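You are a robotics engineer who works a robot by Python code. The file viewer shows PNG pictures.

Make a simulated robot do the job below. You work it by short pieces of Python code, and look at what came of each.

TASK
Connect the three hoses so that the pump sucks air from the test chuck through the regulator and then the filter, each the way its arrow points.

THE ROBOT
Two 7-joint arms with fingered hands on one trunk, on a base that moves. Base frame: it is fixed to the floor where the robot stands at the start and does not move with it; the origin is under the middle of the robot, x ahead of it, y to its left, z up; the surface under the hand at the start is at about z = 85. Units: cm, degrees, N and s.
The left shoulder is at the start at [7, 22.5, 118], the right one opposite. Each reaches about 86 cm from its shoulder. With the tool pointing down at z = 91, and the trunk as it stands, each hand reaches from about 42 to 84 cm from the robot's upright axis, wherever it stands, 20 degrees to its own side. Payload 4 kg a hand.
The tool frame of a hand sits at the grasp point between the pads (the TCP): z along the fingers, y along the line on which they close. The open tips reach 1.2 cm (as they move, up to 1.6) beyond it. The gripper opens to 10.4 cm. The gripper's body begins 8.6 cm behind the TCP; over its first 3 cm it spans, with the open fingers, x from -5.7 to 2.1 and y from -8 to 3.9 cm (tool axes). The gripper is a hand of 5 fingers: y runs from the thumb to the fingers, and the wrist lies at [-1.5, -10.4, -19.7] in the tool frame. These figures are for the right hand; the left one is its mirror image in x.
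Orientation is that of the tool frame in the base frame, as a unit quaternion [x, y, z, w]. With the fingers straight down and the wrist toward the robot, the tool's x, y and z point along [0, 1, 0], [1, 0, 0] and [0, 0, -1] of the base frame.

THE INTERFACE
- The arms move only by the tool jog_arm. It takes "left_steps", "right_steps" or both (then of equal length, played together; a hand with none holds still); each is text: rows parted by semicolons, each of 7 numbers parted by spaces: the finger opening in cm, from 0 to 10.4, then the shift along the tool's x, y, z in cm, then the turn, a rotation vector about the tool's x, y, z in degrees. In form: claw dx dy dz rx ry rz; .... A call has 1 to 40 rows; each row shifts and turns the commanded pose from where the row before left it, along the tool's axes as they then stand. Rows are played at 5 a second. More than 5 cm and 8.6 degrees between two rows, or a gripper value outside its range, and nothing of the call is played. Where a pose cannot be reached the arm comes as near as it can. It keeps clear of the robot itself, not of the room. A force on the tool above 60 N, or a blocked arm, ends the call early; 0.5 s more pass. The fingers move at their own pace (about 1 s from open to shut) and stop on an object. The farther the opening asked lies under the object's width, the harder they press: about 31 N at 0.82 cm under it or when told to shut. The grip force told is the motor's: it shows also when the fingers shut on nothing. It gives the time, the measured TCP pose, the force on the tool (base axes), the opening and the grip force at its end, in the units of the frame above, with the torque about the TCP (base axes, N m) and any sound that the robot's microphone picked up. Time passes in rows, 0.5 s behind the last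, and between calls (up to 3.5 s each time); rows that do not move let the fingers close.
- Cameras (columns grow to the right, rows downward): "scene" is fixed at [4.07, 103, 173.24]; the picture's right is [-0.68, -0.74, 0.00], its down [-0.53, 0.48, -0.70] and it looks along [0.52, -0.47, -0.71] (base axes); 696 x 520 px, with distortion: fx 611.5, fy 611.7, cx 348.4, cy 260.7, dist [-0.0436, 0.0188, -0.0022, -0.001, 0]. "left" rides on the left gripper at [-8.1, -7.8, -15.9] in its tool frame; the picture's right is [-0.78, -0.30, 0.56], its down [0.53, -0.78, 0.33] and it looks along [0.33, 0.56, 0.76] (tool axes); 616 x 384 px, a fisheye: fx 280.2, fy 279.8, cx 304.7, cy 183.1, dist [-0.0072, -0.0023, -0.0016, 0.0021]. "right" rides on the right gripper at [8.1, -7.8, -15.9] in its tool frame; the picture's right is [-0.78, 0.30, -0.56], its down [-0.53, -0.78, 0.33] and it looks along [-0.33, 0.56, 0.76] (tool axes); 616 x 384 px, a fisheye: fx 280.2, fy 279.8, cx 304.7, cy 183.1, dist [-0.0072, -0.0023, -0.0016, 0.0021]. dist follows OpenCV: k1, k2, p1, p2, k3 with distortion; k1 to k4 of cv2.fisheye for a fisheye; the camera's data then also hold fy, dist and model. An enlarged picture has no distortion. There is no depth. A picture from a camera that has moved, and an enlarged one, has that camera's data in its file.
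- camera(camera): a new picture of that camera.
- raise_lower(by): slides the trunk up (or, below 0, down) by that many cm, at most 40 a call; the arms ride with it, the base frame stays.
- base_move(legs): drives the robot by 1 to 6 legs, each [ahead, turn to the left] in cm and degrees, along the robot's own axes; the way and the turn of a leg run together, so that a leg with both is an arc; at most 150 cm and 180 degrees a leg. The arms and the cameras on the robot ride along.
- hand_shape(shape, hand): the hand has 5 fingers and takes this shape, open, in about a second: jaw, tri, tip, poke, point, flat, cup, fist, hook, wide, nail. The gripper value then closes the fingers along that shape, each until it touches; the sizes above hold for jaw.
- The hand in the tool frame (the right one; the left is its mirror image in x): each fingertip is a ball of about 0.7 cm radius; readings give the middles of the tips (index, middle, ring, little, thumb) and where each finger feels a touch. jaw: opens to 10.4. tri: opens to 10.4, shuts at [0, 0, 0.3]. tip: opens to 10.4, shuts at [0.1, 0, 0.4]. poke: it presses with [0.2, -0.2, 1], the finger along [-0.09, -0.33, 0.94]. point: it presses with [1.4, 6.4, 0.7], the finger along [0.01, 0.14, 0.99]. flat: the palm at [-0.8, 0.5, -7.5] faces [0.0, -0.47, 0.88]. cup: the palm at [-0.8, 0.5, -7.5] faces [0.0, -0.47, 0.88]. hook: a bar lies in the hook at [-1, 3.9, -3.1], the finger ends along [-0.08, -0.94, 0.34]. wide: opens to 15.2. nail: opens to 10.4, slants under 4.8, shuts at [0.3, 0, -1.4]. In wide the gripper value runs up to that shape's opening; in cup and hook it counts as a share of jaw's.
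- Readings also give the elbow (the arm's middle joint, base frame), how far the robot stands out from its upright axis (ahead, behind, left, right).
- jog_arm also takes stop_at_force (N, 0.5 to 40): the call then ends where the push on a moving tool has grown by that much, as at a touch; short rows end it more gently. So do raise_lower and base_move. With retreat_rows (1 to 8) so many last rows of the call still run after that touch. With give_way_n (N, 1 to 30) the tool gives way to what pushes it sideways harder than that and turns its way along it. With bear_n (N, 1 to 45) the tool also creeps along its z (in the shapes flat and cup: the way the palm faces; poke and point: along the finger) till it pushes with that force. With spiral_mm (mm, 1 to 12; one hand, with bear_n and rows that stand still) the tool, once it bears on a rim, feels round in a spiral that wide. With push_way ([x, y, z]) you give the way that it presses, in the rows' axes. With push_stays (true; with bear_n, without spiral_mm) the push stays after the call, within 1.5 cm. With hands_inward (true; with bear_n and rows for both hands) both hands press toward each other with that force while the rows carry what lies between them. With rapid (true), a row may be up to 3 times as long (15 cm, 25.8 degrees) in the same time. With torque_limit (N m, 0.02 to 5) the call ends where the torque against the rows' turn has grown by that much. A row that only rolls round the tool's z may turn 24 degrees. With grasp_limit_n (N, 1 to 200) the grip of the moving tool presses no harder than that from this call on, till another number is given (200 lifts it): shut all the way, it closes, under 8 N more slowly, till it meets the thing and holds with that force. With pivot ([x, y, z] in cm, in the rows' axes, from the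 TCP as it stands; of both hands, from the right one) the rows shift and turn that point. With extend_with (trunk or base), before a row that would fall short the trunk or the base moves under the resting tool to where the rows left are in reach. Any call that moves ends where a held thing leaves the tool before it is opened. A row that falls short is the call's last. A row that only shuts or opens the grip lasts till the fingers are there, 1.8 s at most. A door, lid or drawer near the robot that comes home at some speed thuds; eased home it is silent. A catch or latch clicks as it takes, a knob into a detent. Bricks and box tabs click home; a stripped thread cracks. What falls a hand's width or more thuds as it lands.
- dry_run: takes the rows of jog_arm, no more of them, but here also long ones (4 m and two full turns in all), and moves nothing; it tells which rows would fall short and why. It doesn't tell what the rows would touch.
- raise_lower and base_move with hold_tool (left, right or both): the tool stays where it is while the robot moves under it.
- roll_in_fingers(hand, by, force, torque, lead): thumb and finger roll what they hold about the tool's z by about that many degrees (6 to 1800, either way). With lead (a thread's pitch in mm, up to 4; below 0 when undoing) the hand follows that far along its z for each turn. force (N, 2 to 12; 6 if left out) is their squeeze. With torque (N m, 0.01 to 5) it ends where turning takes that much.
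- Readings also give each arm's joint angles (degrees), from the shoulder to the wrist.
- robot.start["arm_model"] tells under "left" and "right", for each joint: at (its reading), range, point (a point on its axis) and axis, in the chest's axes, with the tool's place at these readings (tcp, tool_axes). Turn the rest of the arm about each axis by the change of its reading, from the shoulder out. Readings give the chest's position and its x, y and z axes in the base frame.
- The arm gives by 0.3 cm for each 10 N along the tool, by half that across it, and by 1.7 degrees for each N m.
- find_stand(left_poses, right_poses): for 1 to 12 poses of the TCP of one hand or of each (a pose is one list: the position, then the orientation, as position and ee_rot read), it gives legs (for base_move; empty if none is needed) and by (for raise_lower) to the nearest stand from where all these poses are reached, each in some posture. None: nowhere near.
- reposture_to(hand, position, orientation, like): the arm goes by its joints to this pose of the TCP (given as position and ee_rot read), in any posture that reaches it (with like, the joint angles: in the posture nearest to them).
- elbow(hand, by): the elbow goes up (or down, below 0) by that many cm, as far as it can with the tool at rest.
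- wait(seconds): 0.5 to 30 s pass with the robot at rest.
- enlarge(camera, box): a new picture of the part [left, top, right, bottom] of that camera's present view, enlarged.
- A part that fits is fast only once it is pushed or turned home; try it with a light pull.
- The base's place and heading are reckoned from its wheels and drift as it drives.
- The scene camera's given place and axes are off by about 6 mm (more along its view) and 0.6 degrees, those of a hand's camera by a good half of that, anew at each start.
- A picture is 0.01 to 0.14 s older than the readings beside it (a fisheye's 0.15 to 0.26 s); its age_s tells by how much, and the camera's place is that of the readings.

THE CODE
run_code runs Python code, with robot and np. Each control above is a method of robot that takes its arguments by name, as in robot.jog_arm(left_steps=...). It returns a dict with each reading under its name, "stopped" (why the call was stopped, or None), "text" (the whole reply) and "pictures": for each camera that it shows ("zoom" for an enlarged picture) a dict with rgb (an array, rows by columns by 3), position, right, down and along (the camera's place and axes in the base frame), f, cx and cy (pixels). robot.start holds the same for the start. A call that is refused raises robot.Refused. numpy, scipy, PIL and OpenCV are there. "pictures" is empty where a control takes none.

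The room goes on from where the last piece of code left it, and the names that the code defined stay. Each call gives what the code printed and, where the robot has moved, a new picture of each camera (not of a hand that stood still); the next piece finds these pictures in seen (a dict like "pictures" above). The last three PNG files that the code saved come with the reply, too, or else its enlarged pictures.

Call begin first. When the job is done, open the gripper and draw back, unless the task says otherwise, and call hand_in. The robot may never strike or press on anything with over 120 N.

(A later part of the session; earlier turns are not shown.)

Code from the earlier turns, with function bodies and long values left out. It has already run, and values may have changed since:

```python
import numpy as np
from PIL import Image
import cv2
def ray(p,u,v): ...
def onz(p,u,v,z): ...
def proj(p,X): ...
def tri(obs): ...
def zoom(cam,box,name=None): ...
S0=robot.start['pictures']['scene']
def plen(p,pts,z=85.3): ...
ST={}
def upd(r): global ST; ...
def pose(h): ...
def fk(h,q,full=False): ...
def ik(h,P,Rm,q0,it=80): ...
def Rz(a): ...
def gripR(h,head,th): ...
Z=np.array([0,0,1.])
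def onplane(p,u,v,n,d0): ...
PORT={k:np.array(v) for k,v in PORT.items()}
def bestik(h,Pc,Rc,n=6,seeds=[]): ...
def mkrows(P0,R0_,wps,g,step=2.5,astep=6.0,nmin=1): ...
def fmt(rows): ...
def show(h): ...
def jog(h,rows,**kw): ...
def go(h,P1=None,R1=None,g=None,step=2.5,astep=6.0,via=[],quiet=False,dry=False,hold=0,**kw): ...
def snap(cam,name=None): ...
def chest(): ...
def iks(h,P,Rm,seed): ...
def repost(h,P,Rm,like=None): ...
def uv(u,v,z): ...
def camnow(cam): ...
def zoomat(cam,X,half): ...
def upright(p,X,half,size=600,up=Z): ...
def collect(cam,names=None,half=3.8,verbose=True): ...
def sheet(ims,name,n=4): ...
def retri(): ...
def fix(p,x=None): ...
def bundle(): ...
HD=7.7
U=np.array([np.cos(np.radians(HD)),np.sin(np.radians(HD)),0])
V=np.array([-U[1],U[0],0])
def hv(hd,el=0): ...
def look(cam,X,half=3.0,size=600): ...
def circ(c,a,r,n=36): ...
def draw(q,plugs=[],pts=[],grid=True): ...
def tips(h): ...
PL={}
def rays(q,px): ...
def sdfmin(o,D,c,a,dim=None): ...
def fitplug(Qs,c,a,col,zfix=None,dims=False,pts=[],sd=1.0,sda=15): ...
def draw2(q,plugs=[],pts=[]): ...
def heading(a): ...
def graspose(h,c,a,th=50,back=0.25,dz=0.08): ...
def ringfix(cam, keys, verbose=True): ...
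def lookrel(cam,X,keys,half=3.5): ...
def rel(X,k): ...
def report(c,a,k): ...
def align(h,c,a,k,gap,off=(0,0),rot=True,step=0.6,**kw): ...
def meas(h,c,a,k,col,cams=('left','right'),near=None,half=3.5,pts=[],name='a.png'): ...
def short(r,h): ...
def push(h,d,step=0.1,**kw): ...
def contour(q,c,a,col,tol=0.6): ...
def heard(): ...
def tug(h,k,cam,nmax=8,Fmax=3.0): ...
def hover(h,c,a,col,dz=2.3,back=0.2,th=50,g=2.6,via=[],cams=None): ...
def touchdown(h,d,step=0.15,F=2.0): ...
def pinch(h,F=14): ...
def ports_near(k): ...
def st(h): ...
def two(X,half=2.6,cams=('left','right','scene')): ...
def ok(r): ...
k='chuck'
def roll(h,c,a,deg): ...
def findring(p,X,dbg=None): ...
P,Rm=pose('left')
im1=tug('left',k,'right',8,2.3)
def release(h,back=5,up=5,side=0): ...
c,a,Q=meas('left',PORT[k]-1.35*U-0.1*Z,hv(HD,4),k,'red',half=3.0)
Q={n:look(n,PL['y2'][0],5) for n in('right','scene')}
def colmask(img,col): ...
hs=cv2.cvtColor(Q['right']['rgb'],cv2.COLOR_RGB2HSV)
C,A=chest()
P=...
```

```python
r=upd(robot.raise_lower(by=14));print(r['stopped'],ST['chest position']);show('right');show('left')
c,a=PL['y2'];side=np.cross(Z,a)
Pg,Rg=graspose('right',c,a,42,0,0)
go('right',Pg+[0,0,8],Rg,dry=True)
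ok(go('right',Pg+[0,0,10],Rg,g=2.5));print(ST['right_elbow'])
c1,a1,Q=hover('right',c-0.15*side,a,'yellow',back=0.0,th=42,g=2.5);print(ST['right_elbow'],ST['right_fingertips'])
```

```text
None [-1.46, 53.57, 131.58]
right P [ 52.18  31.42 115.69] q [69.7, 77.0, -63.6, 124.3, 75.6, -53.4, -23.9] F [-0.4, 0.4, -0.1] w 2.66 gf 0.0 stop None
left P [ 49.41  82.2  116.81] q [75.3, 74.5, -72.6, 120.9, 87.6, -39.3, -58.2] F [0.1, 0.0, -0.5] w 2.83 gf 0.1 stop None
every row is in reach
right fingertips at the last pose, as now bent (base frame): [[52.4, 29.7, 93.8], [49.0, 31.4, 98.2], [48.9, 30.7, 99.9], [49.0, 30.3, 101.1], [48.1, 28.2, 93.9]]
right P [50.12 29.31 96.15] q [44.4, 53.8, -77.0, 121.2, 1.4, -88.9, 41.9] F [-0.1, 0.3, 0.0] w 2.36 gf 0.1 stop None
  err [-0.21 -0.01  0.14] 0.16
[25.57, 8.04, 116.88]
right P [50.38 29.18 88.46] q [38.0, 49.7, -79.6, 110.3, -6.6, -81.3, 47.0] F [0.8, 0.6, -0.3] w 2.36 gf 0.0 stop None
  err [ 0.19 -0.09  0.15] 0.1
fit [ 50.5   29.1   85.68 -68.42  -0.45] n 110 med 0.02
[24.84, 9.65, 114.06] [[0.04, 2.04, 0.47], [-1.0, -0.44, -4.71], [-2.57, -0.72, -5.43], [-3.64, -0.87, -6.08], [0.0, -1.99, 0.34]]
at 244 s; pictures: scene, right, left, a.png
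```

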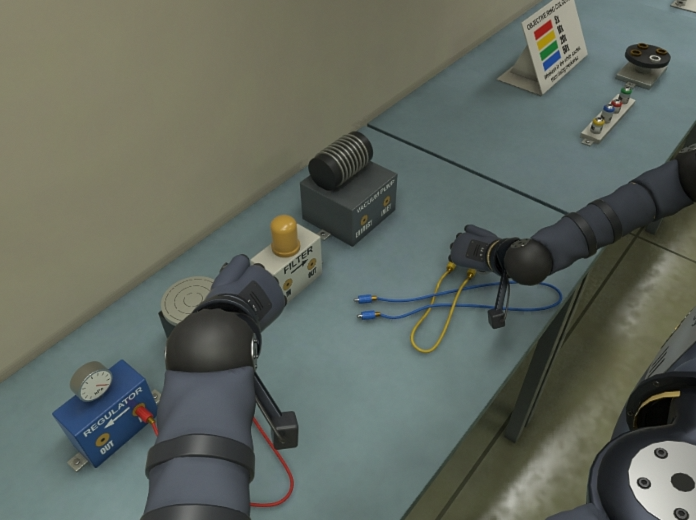

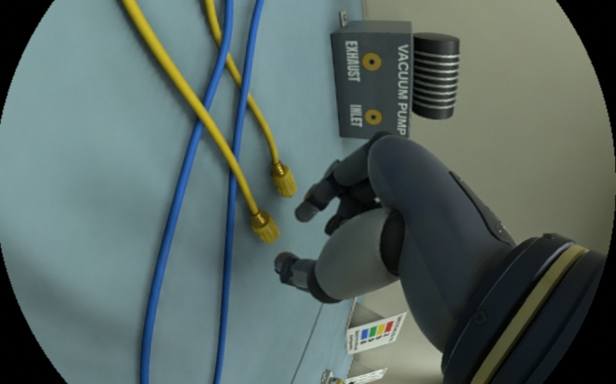

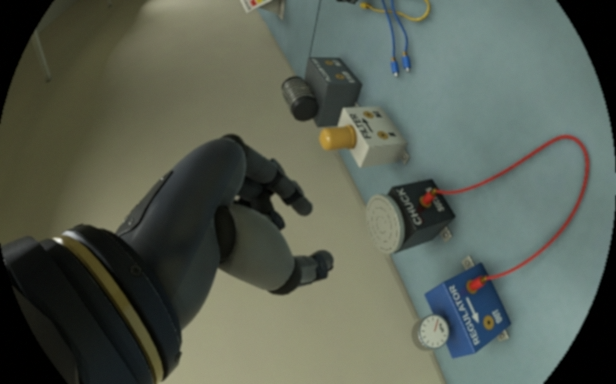

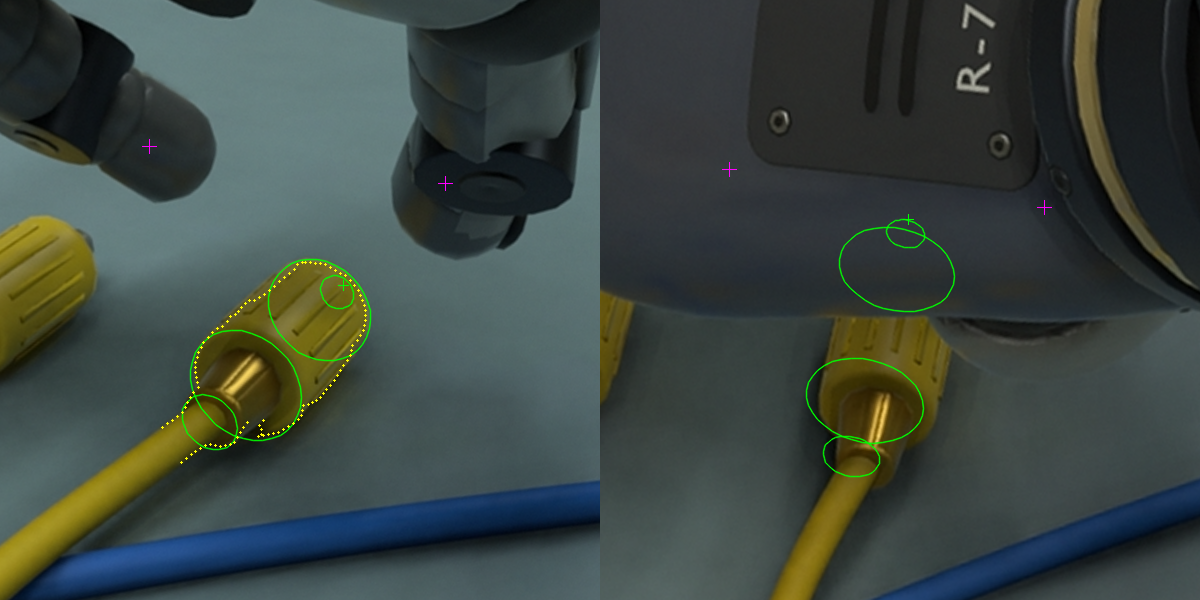

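```python
def take(h,c,shift=np.zeros(3),cams=None,F=14):
    P,Rm=pose(h);go(h,P+shift,Rm,quiet=True);P,Rm=pose(h);go(h,P-1.3*Z,Rm,step=0.4,quiet=True)
    touchdown(h,1.5,0.12,2.5)
    cams=cams or (h,'scene')
    im=two(c,2.8,cams)
    jog(h,[[0,0,0,0,0,0,0]]*5,grasp_limit_n=5);st(h);im+=two(c,2.8,cams)
    P,Rm=pose(h);r=go(h,P+1.0*Z,Rm,step=0.2,quiet=True);st(h)
    if not r['stopped']:
        jog(h,[[0,0,0,0,0,0,0]]*5,grasp_limit_n=F);upd(robot.wait(seconds=1));st(h)
    im+=two(c+0.8*Z,2.8,cams)
    n=len(cams);sheet([im[i*n+j] for j in range(n) for i in range(3)],'b.png',3)
take('right',c1,0.1*side)
```

```text
down to [50.37 29.26 86.14] True [[0.26, 2.1, 1.25], None, None, None, None] [1.4, -0.3, 1.5]
  w 0.72 gf 4.6 tips [0.07, 1.14, 0.49] [-0.04, -1.45, 0.27] touch [[0.26, 0.77, 0.65], [-0.04, -0.93, 0.41]] F [1.4, -0.7, 2.8] None
  w 0.85 gf 3.2 tips [0.07, 1.14, 0.49] [-0.04, -1.45, 0.27] touch [[0.01, 0.6, 0.39], [0.02, -0.88, 0.26]] F [1.0, 0.1, 0.4] None
  w 0.68 gf 6.3 tips [0.11, 1.0, 0.48] [0.13, -1.5, 0.29] touch [[0.17, 0.6, 0.45], [0.1, -0.81, 0.44]] F [0.3, -0.6, -0.4] None
at 254 s; pictures: scene, right, b.png
```

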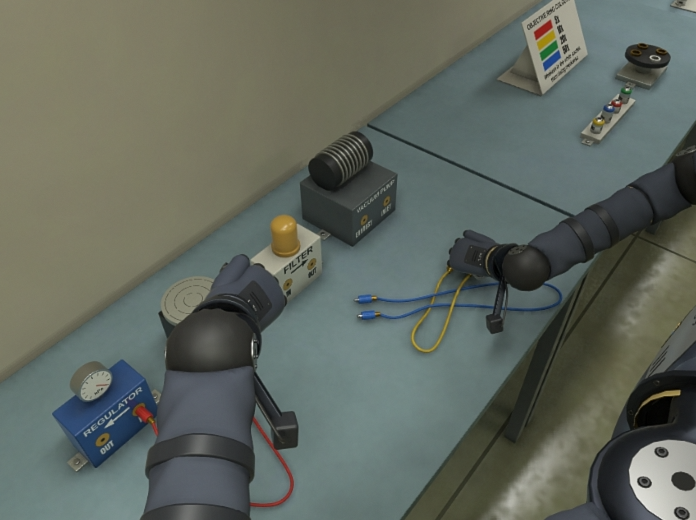

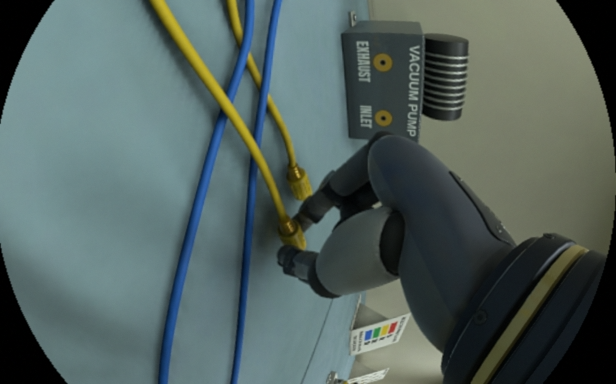

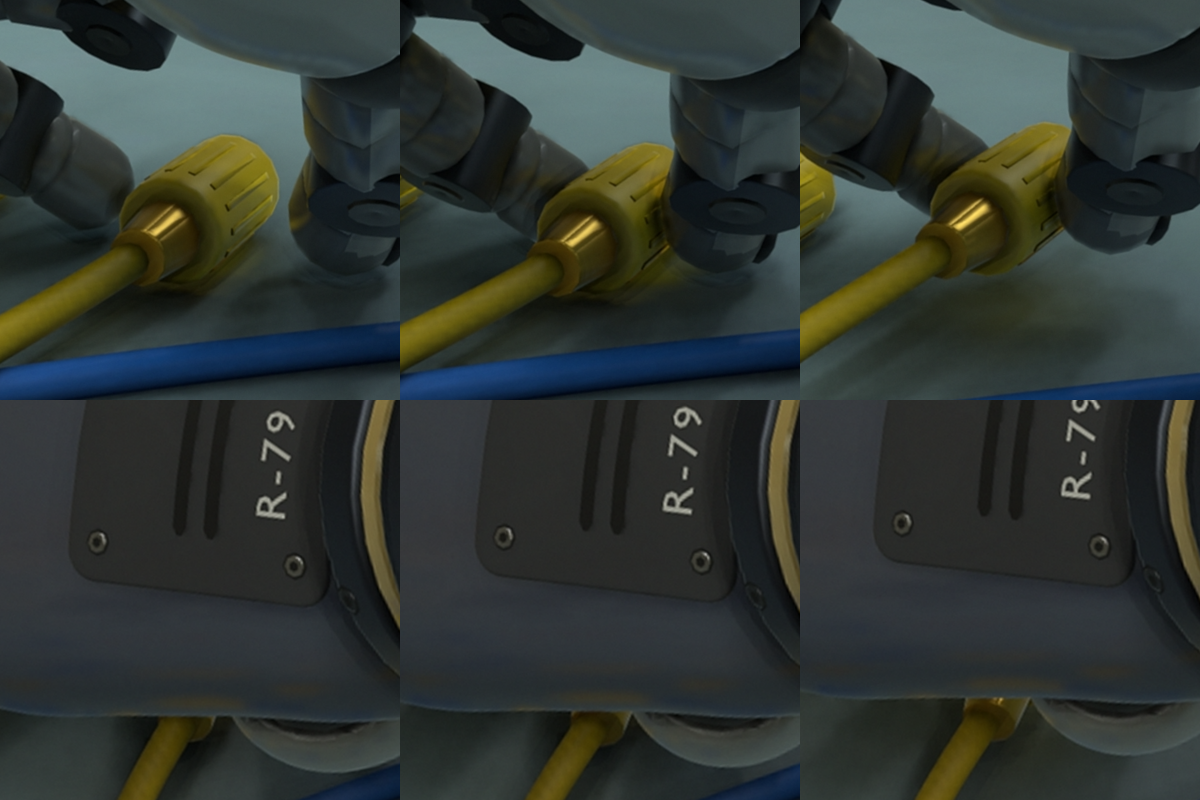

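```python
P,Rm=pose('right')
via=[(P+4*Z,Rm),(uv(47,26,93),gripR('right',-60,42)),(uv(43,32,93),gripR('right',-45,42))]
go('right',uv(43,39,89),gripR('right',-25,42),via=via,dry=True)
ok(go('right',uv(43,39,89),gripR('right',-25,42),via=via,step=1.0,astep=3,hold=2));st('right')
```

```text
every row is in reach
right fingertips at the last pose, as now bent (base frame): [[38.0, 45.3, 88.6], [34.3, 45.8, 94.0], [35.0, 45.2, 95.5], [35.4, 44.8, 96.7], [36.8, 43.1, 88.8]]
right P [37.37 44.56 89.14] q [34.8, 48.3, -96.5, 128.2, -24.2, -68.7, 31.8] F [-0.2, -0.5, 0.6] w 0.73 gf 5.9 stop None
  err [-0.02  0.15  0.14] 0.53
  w 0.73 gf 5.9 tips [0.11, 1.0, 0.48] [0.02, -1.49, 0.32] touch [[0.1, 0.44, 0.4], [0.08, -0.91, 0.39]] F [-0.2, -0.5, 0.6] None
at 260 s; pictures: scene, right
```

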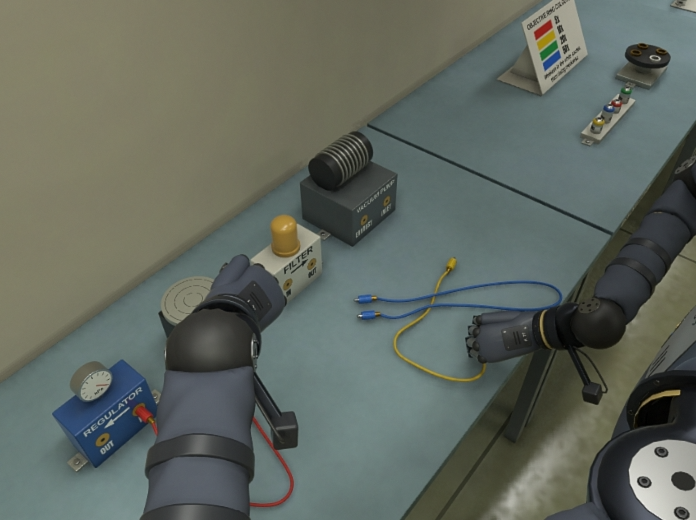

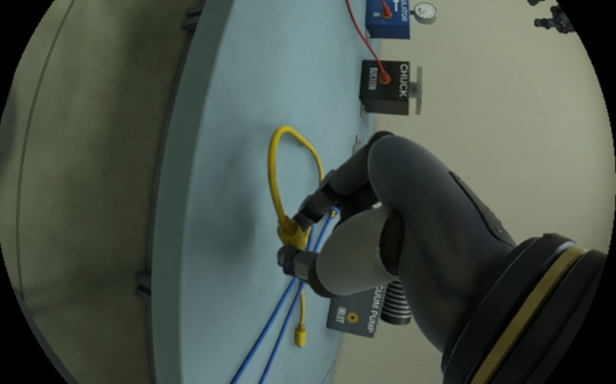

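```python
ok(go('right',uv(45,39.5,87),gripR('right',-25,42),step=0.6,hold=1))
touchdown('right',1.4,0.12,2.0)
jog('right',[[1.8,0,0,0,0,0,0]]*2+[[2.8,0,0,0,0,0,0]]*2)
P,Rm=pose('right');go('right',P+5*Z,Rm,step=0.7)
go('right',uv(56,30,100),gripR('right',15,40),via=[(P+9*Z+3*U,Rm)],hold=2)
upd(robot.wait(seconds=0.5))
Q={n:look(n,(PL['blue2'][0]+PL['blue1'][0])/2,5) for n in('left','right','scene')}
for n in('blue2','blue1'): PL[n]=fitplug([Q['left'],Q['right']],*PL[n],'blue',zfix=85.72)
sheet([draw2(q,[PL['blue2'],PL['blue1']]) for q in Q.values() if q],'a.png',3)
```

```text
right P [39.34 45.15 86.84] q [36.0, 46.3, -96.7, 122.2, -24.1, -64.4, 33.7] F [1.2, -0.5, 0.2] w 0.73 gf 6.0 stop None
  err [ 0.04 -0.02 -0.16] 0.34
down to [39.38 45.21 86.18] True [[0.16, 0.69, 0.61], None, None, None, [0.09, -0.87, 0.38]] [1.0, 0.0, 1.6]
right P [39.3  45.13 91.23] q [38.2, 48.4, -94.3, 129.7, -18.9, -68.4, 29.1] F [0.8, -0.6, -0.6] w 2.65 gf 0.1 stop None
  err [-0.11 -0.09  0.07] 0.16
right P [ 51.35  37.06 100.07] q [41.1, 68.6, -61.0, 112.1, 94.5, -31.8, -88.0] F [0.7, -0.9, 0.3] w 2.65 gf 0.0 stop None
  err [-0.13 -0.17  0.07] 0.35
fit [56.31 51.26 85.7  48.87  0.71] n 179 med 0.082
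fit [59.48 48.99 85.71 52.8   0.03] n 162 med 0.055
at 272 s; pictures: scene, right, a.png
```

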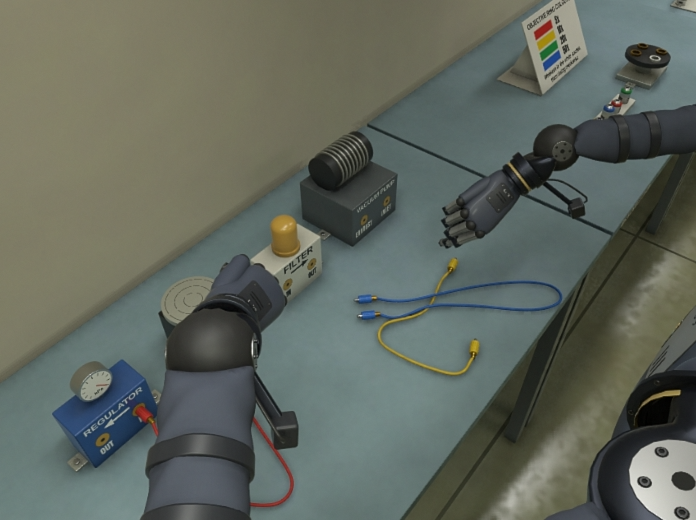

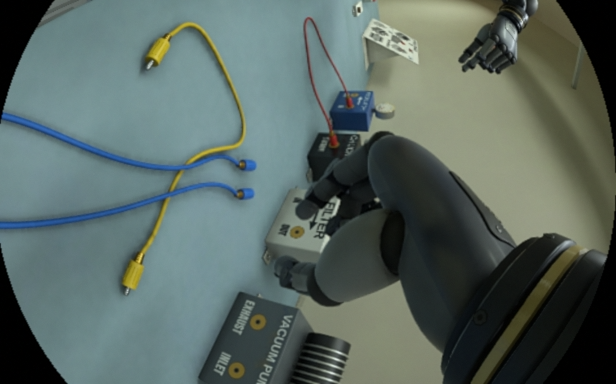

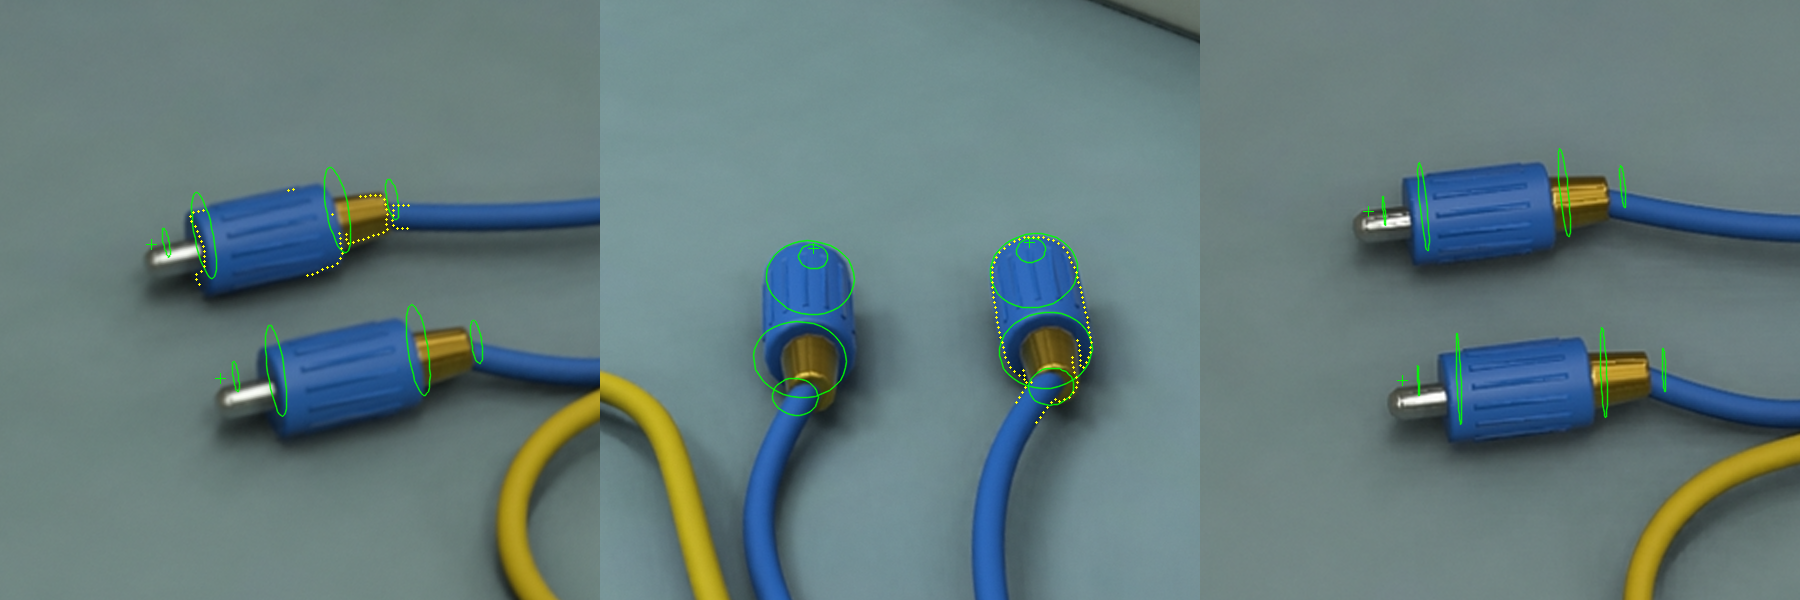

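```python
def colmask(img,col):
    hsv=cv2.cvtColor(cv2.GaussianBlur(img,(0,0),1.2),cv2.COLOR_RGB2HSV).astype(int);H,S_,Vv=hsv[...,0],hsv[...,1],hsv[...,2]
    if col=='red': m=((H<9)|(H>170))&(S_>115)&(Vv>25)
    elif col=='blue': m=(H>101)&(H<120)&(S_>112)&(Vv>35)
    else: m=(H>=23)&(H<36)&(S_>150)&(Vv>30)
    gold=(H>=9)&(H<32)&(S_>120)&(Vv>25)
    return m,gold
for n in('blue2','blue1'): PL[n]=fitplug([Q['left'],Q['right']],PL[n][0],hv(54),'blue',zfix=85.72)
C,A=chest()
for dz in(0,-7,-14):
  for nm,P,hd,th in[('b2',PL['blue2'][0],54,45),('out',PORT['regOUT']-2*U,HD,47)]:
    o=bestik('left',A.T@(P-C-dz*Z),A.T@gripR('left',hd,th),5,[[60,20,-70,90,20,-60,0]])
    print(dz,nm,hd,th,[(round(m),np.round(q),(C+dz*Z+A@fk('left',q,True)[2][3]).round()) for m,q in o[:2]])
```

```text
fit [56.32 51.31 85.7  48.95  0.79] n 181 med 0.103
fit [59.5  49.02 85.71 53.16  0.38] n 176 med 0.052
0 b2 54 45 [(16, array([ 39.,  -7., -77.,  62., -19., -67.,  26.]), array([ 25.,  73., 107.])), (15, array([ 35.,  -8., -70.,  62., -25., -66.,  21.]), array([ 23.,  72., 106.]))]
0 out 7.7 47 [(44, array([ 60.,  48., -90.,  46., -16.,  39.,  21.]), array([ 21., 102., 120.])), (33, array([  35.,   33.,  -13.,   46.,   91.,  -59., -139.]), array([ 19.,  96., 110.]))]
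-7 b2 54 45 [(19, array([ 44.,  -4., -77.,  75., -12., -77.,  21.]), array([ 27.,  75., 102.])), (19, array([ 44.,  -4., -76.,  75., -13., -77.,  20.]), array([ 27.,  75., 102.]))]
-7 out 7.7 47 [(58, array([ 39.,  46., -31.,  60., -76.,  53.,  53.]), array([ 17., 101., 107.])), (58, array([ 51.,  53., -60.,  60., -53.,  43.,  46.]), array([ 17., 104., 112.]))]
-14 b2 54 45 [(20, array([ 52.,  -3., -77.,  83.,  -5., -86.,  19.]), array([29., 76., 98.])), (20, array([ 52.,  -3., -77.,  83.,  -5., -86.,  19.]), array([29., 76., 98.]))]
-14 out 7.7 47 [(55, array([  42.,   50.,  -29.,   68.,  100.,  -57., -117.]), array([ 17., 103., 102.])), (45, array([  37.,   38.,   -7.,   68.,   81.,  -70., -116.]), array([18., 99., 98.]))]
at 272 s; pictures: none, as the robot has not moved
```

```python
ok(go('right',uv(62,16,104),gripR('right',20,45)))
r=upd(robot.raise_lower(by=-12,hold_tool='both'));print(r['stopped'],ST['chest position']);show('right');show('left')
c,a=np.array([56.25,51.5,85.72]),hv(54);side=np.cross(Z,a)
Pg,Rg=graspose('left',c,a,45,0,0)
go('left',Pg+[0,0,12],Rg,dry=True)
ok(go('left',Pg+[0,0,12],Rg,g=2.5));print(ST['left_elbow'])
c1,a1,Q=hover('left',c+0.1*side,a,'blue',back=0.05,th=45,g=2.5,cams=('left','right','scene'));print(ST['left_elbow'],ST['left_fingertips'])
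```

```text
right P [ 59.58  24.06 104.04] q [42.0, 68.6, -48.1, 84.3, 126.1, -55.0, -129.4] F [-0.3, -0.5, 0.2] w 2.65 gf 0.0 stop None
  err [ 0.28 -0.1   0.04] 0.46
None [-1.47, 53.62, 119.47]
right P [ 59.59  24.25 104.31] q [55.9, 72.2, -46.8, 88.9, 123.6, -64.2, -114.7] F [-0.6, 0.3, 0.0] w 2.65 gf 0.1 stop None
left P [ 49.44  82.28 117.01] q [89.5, 70.5, -65.4, 116.1, 98.4, -56.2, -56.2] F [0.2, -0.6, -1.3] w 2.83 gf 0.1 stop None
every row is in reach
left fingertips at the last pose, as now bent (base frame): [[58.0, 50.1, 97.7], [54.1, 49.2, 101.8], [54.2, 49.9, 103.7], [54.3, 50.3, 104.9], [54.3, 52.7, 97.7]]
left P [56.09 51.34 97.86] q [76.9, -0.8, -87.6, 90.6, 21.2, -92.9, 30.0] F [0.3, 0.1, 0.2] w 2.43 gf 0.1 stop None
  err [-0.04  0.05 -0.1 ] 0.05
[35.48, 77.64, 111.87]
left P [55.91 51.12 88.24] q [68.2, -1.6, -94.9, 84.2, 12.8, -85.7, 35.5] F [-0.1, 0.2, 0.0] w 2.43 gf 0.2 stop None
  err [-0.11 -0.19 -0.02] 0.21
fit [56.65 51.91 85.68 54.04  0.34] n 116 med 0.024
[33.74, 77.05, 107.26] [[-0.04, 1.99, 0.39], [0.81, -0.43, -4.72], [2.5, -0.7, -5.62], [3.59, -0.88, -6.14], [-0.01, -2.05, 0.26]]
at 282 s; pictures: scene, right, left, a.png
```

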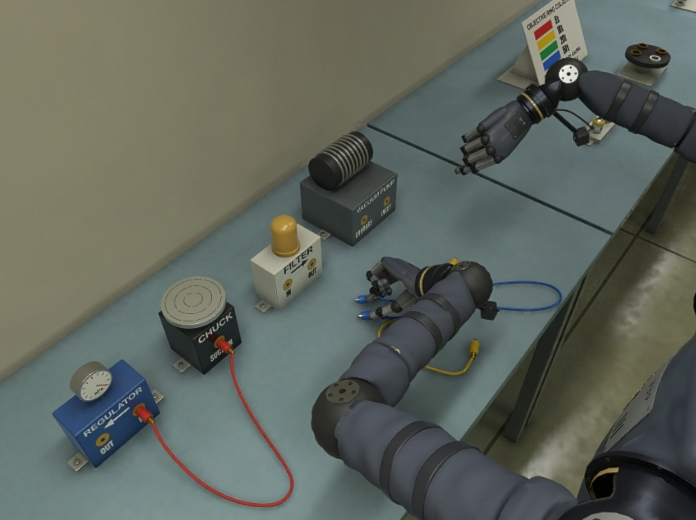

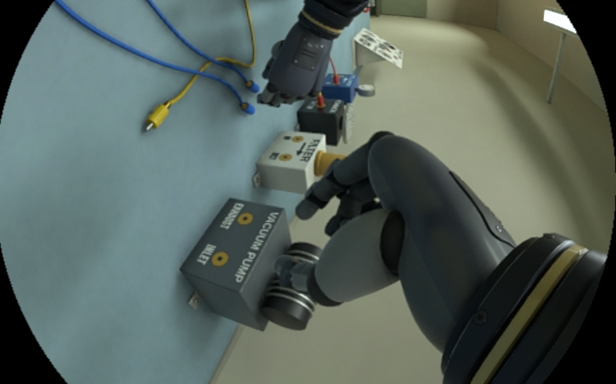

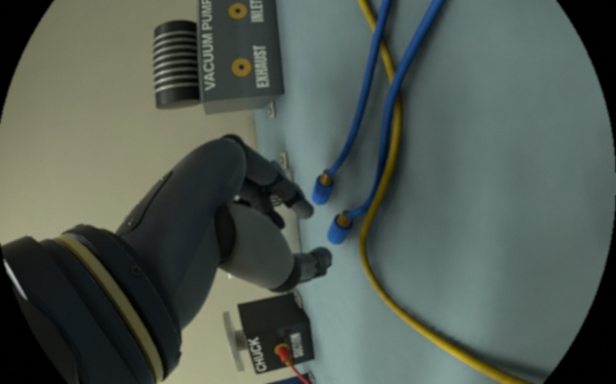

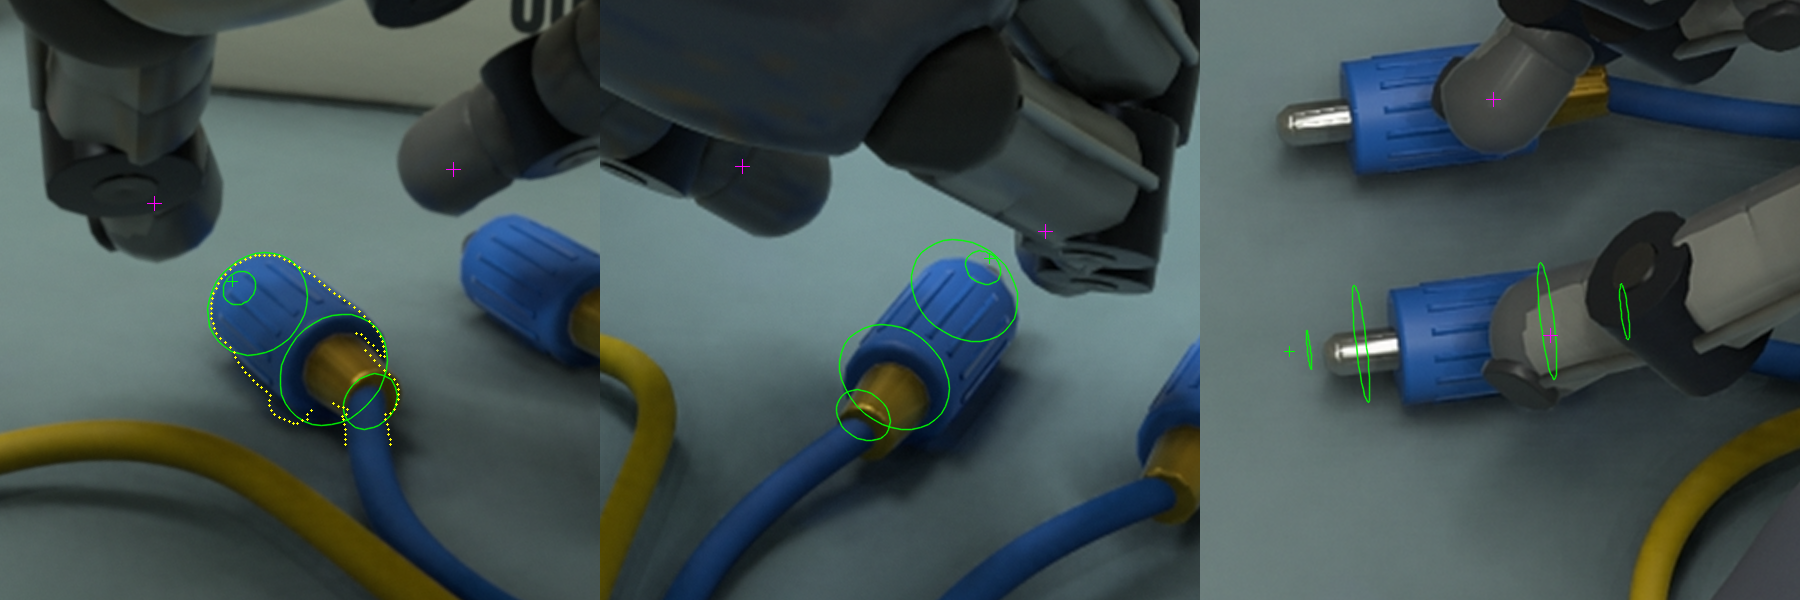

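```python
take('left',c,0.3*a,F=16)
```

```text
down to [56.19 51.27 86.07] True [None, None, None, None, [-0.37, -2.44, 1.18]] [-0.9, 0.4, 1.1]
  w 1.05 gf 3.4 tips [-0.1, 1.2, 0.43] [0.04, -1.42, 0.32] touch [[-0.08, 0.95, 0.66], [0.06, -0.76, 0.25]] F [-0.1, 0.4, 2.7] None
  w 1.0 gf 3.1 tips [-0.1, 1.2, 0.43] [0.04, -1.42, 0.32] touch [[-0.01, 0.7, 0.37], [-0.05, -0.78, 0.29]] F [0.5, -1.1, 1.0] None
  w 0.93 gf 6.9 tips [-0.07, 1.11, 0.35] [-0.07, -1.29, 0.34] touch [[-0.14, 0.68, 0.39], [-0.1, -0.76, 0.28]] F [-0.8, -0.4, -0.8] None
at 292 s; pictures: scene, left, b.png
```

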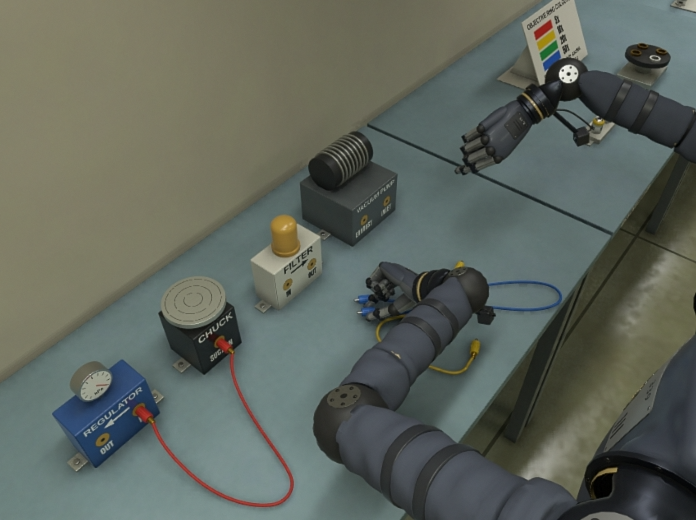

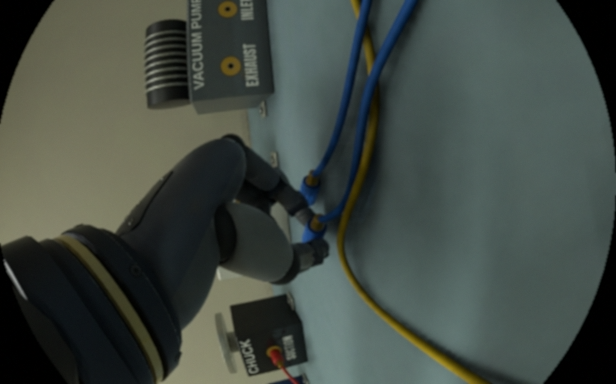

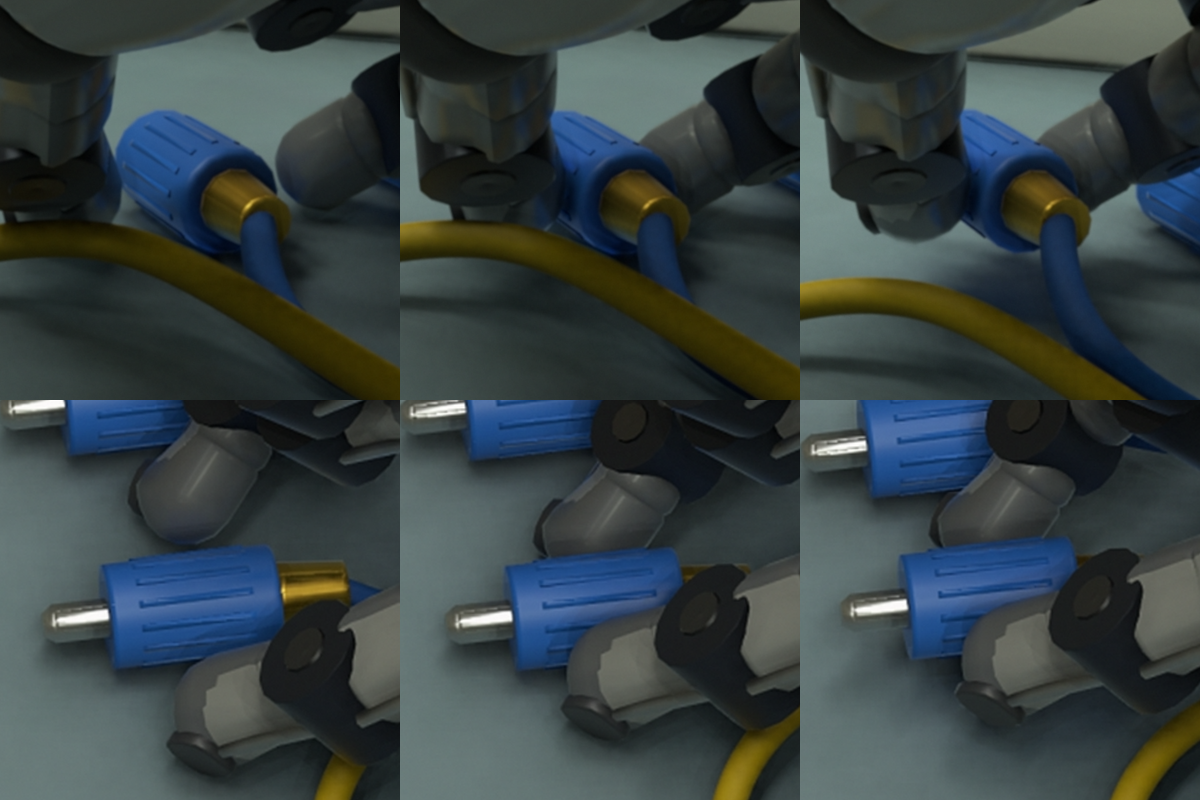

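```python
P,Rm=pose('left')
ok(go('left',uv(62,64,99),gripR('left',35,45),via=[(P+4*Z,Rm),(P+12*Z+2*V,Rm)],step=1.0,astep=3,hold=2));st('left')
```

```text
left P [52.69 71.71 98.71] q [74.5, 46.4, -84.6, 123.4, 26.9, -64.7, 11.5] F [-0.5, 0.5, 0.6] w 0.92 gf 6.5 stop None
  err [-0.18 -0.02 -0.29] 0.51
  w 0.92 gf 6.5 tips [-0.12, 1.25, 0.4] [-0.07, -1.19, 0.25] touch [[-0.12, 0.79, 0.39], [-0.01, -0.71, 0.34]] F [-0.5, 0.5, 0.6] None
at 299 s; pictures: scene, left
```

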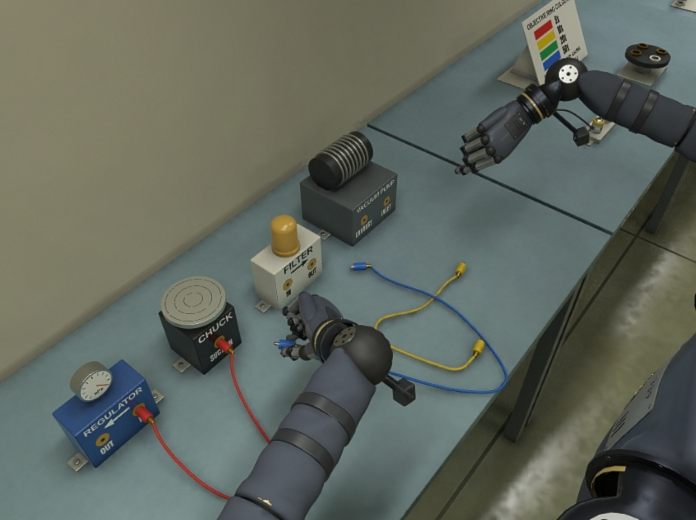

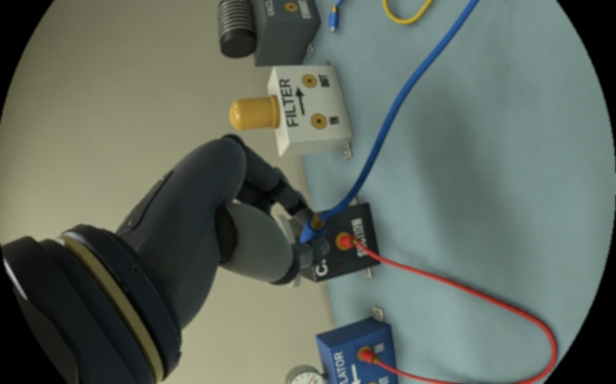

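```python
go('left',uv(58,58,120),gripR('left',30,45),dry=True)
ok(go('left',uv(58,58,120),gripR('left',30,45),step=1.0,astep=3,hold=2));st('left')
```

```text
every row is in reach
left fingertips at the last pose, as now bent (base frame): [[50.6, 64.3, 119.7], [46.6, 63.6, 124.7], [47.1, 64.2, 126.4], [47.5, 64.5, 127.6], [49.4, 66.4, 119.8]]
left P [ 49.81  65.24 120.03] q [100.0, 35.2, -71.0, 121.3, 59.7, -81.9, 5.0] F [-0.7, 0.3, -0.6] w 0.93 gf 6.9 stop None
  err [ 0.1  -0.01  0.03] 0.47
  w 0.93 gf 6.9 tips [-0.12, 1.25, 0.4] [-0.01, -1.29, 0.28] touch [[-0.06, 0.86, 0.42], [0.0, -0.73, 0.3]] F [-0.7, 0.3, -0.6] None
at 304 s; pictures: scene, left
```

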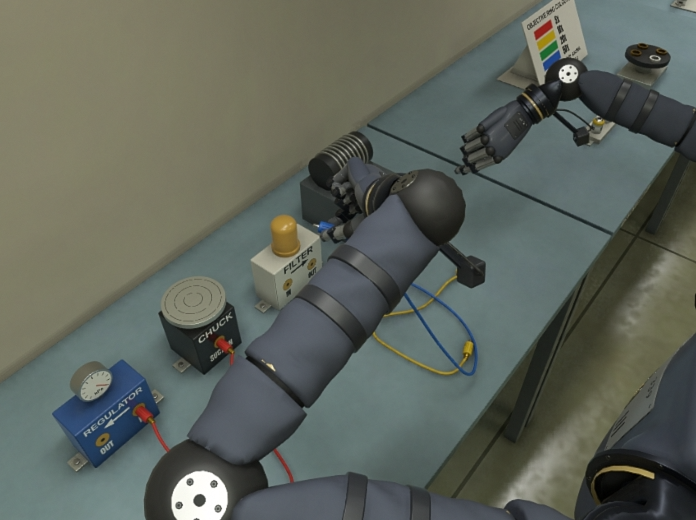

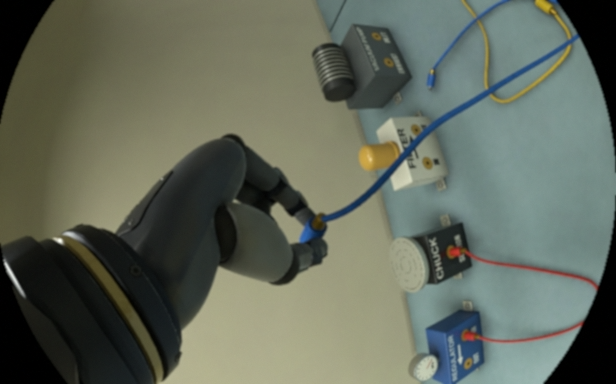

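```python
za=zoom('scene',[400,300,516,387],'a.png')
X=onz(fix(S0),468,349,85.75)
q=look('left',X,8);Image.fromarray(q['rgb']).save('b.png')
```

```text
Traceback (most recent call last):
  File "code57", line 4, in <module>
    q=look('left',X,8);Image.fromarray(q['rgb']).save('b.png')
                                       ~^^^^^^^
TypeError: 'NoneType' object is not subscriptable
at 305 s; pictures: a.png
```

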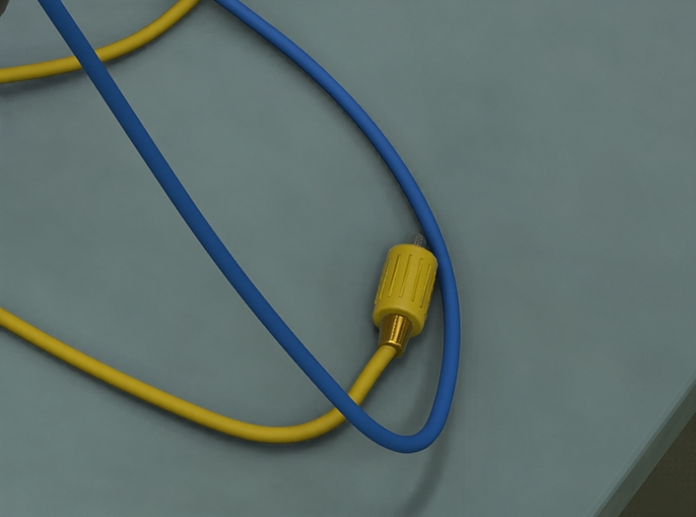

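```python
go('left',uv(58,56,131),gripR('left',25,45),dry=True)
ok(go('left',uv(58,56,131),gripR('left',25,45),step=0.7,astep=3,hold=2));st('left')
za=zoom('scene',[340,240,516,387],'a.png')
```

```text
every row is in reach
left fingertips at the last pose, as now bent (base frame): [[50.6, 62.2, 130.6], [46.7, 61.9, 135.6], [47.2, 62.5, 137.3], [47.6, 62.7, 138.5], [49.6, 64.5, 130.8]]
left P [ 49.84  63.32 130.92] q [110.9, 29.2, -64.3, 106.5, 74.5, -84.2, -7.4] F [-0.4, -0.3, -0.6] w 0.86 gf 6.9 stop None
  err [-0.13  0.05 -0.08] 0.34
  w 0.86 gf 6.9 tips [-0.12, 1.25, 0.4] [-0.01, -1.29, 0.28] touch [[-0.14, 0.78, 0.48], [-0.13, -0.75, 0.36]] F [-0.4, -0.3, -0.6] None
at 309 s; pictures: scene, left, a.png
```

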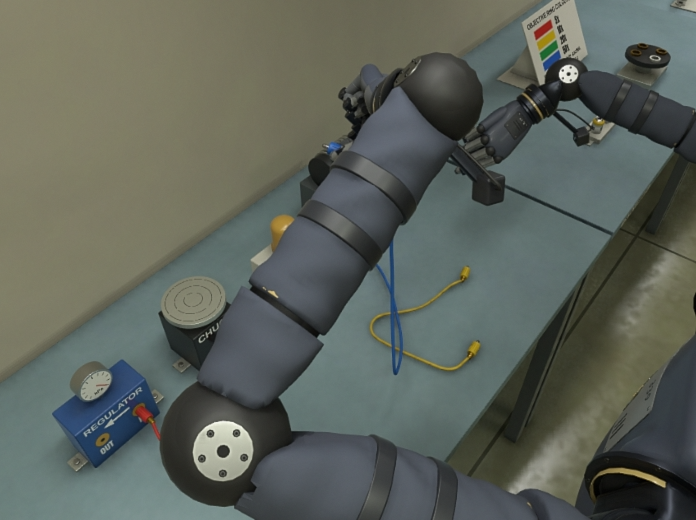

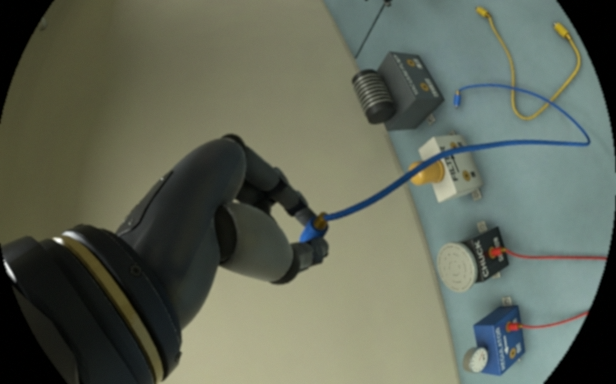

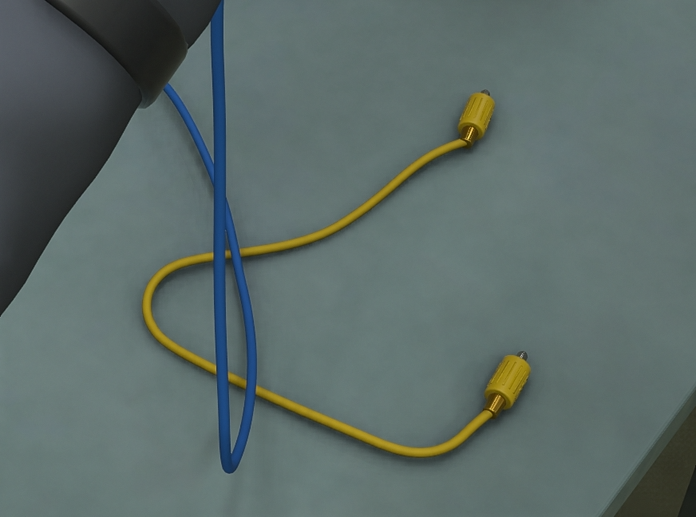

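```python
k='regOUT';Ri=gripR('left',HD,46);ct=np.array([0.1,-0.05,0.6])
Pt=PORT[k]-9.5*U-Ri@ct
via=[(uv(60,78,120),gripR('left',20,45)),(uv(63,88,102),gripR('left',10,45))]
go('left',Pt,Ri,via=via,dry=True)
ok(go('left',Pt,Ri,via=via,step=1.2,astep=3,hold=2));st('left')
```

```text
every row is in reach
left fingertips at the last pose, as now bent (base frame): [[54.5, 96.7, 89.8], [50.5, 97.6, 94.8], [51.1, 98.0, 96.5], [51.6, 98.0, 97.7], [54.1, 99.2, 90.0]]
left P [54.07 98.16 90.24] q [46.3, 70.9, -60.3, 86.1, 126.0, -35.2, -121.5] F [0.1, 1.1, -0.1] w 0.85 gf 7.1 stop None
  err [0.16 0.2  0.11] 0.5
  w 0.85 gf 7.1 tips [-0.12, 1.25, 0.4] [-0.05, -1.24, 0.29] touch [[-0.14, 0.7, 0.48], [-0.14, -0.65, 0.43]] F [0.1, 1.1, -0.1] None
at 322 s; pictures: scene, left
```

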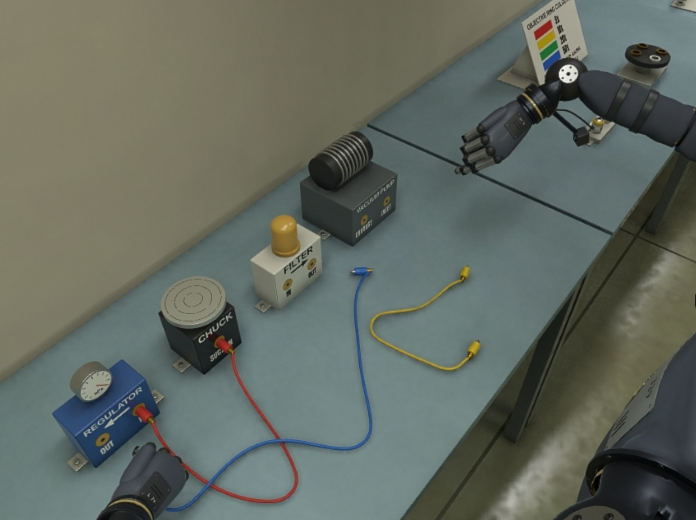

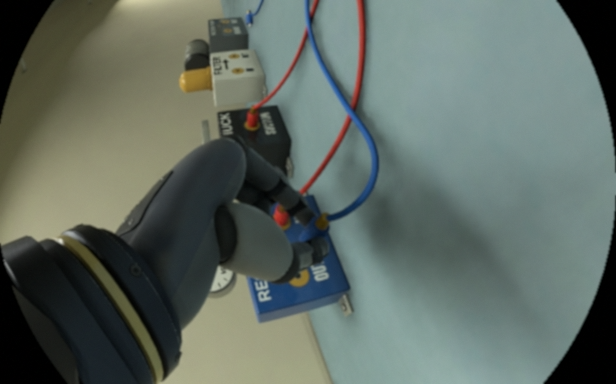

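```python
P,Rm=pose('left');ok(go('left',P+8*V,Rm,step=1.0,hold=1))
Pr=uv(68,60,100);Rr=gripR('right',22,48)
ok(go('right',Pr,Rr,via=[(uv(62,40,104),gripR('right',20,45))],hold=2))
P,Rm=pose('left')
c,a,Q=meas('left',P+Rm@ct,Rm@np.array([0.707,0,0.707]),k,'blue')
```

```text
left P [ 52.97 105.99  90.13] q [45.1, 71.8, -56.7, 73.1, 136.1, -46.3, -135.1] F [-0.4, 0.7, -1.2] w 0.8 gf 6.8 stop None
  err [-0.03 -0.1  -0.11] 0.11
right P [59.14 68.84 99.97] q [66.7, 19.4, -68.3, 89.6, 64.9, -44.7, -58.6] F [0.4, 0.7, 0.0] w 2.65 gf 0.0 stop None
  err [-0.21  0.27 -0.03] 0.26
left no ring
right regOUT shift [ 0.06 -0.01  0.05] radius 1.086
fit [ 53.83 105.79  89.5    5.53  14.7 ] n 226 med 0.029
tip rel (u,v,z) [-6.99  7.64  0.25] yaw -2.2 pitch 14.7
at 330 s; pictures: scene, right, left, a.png
```

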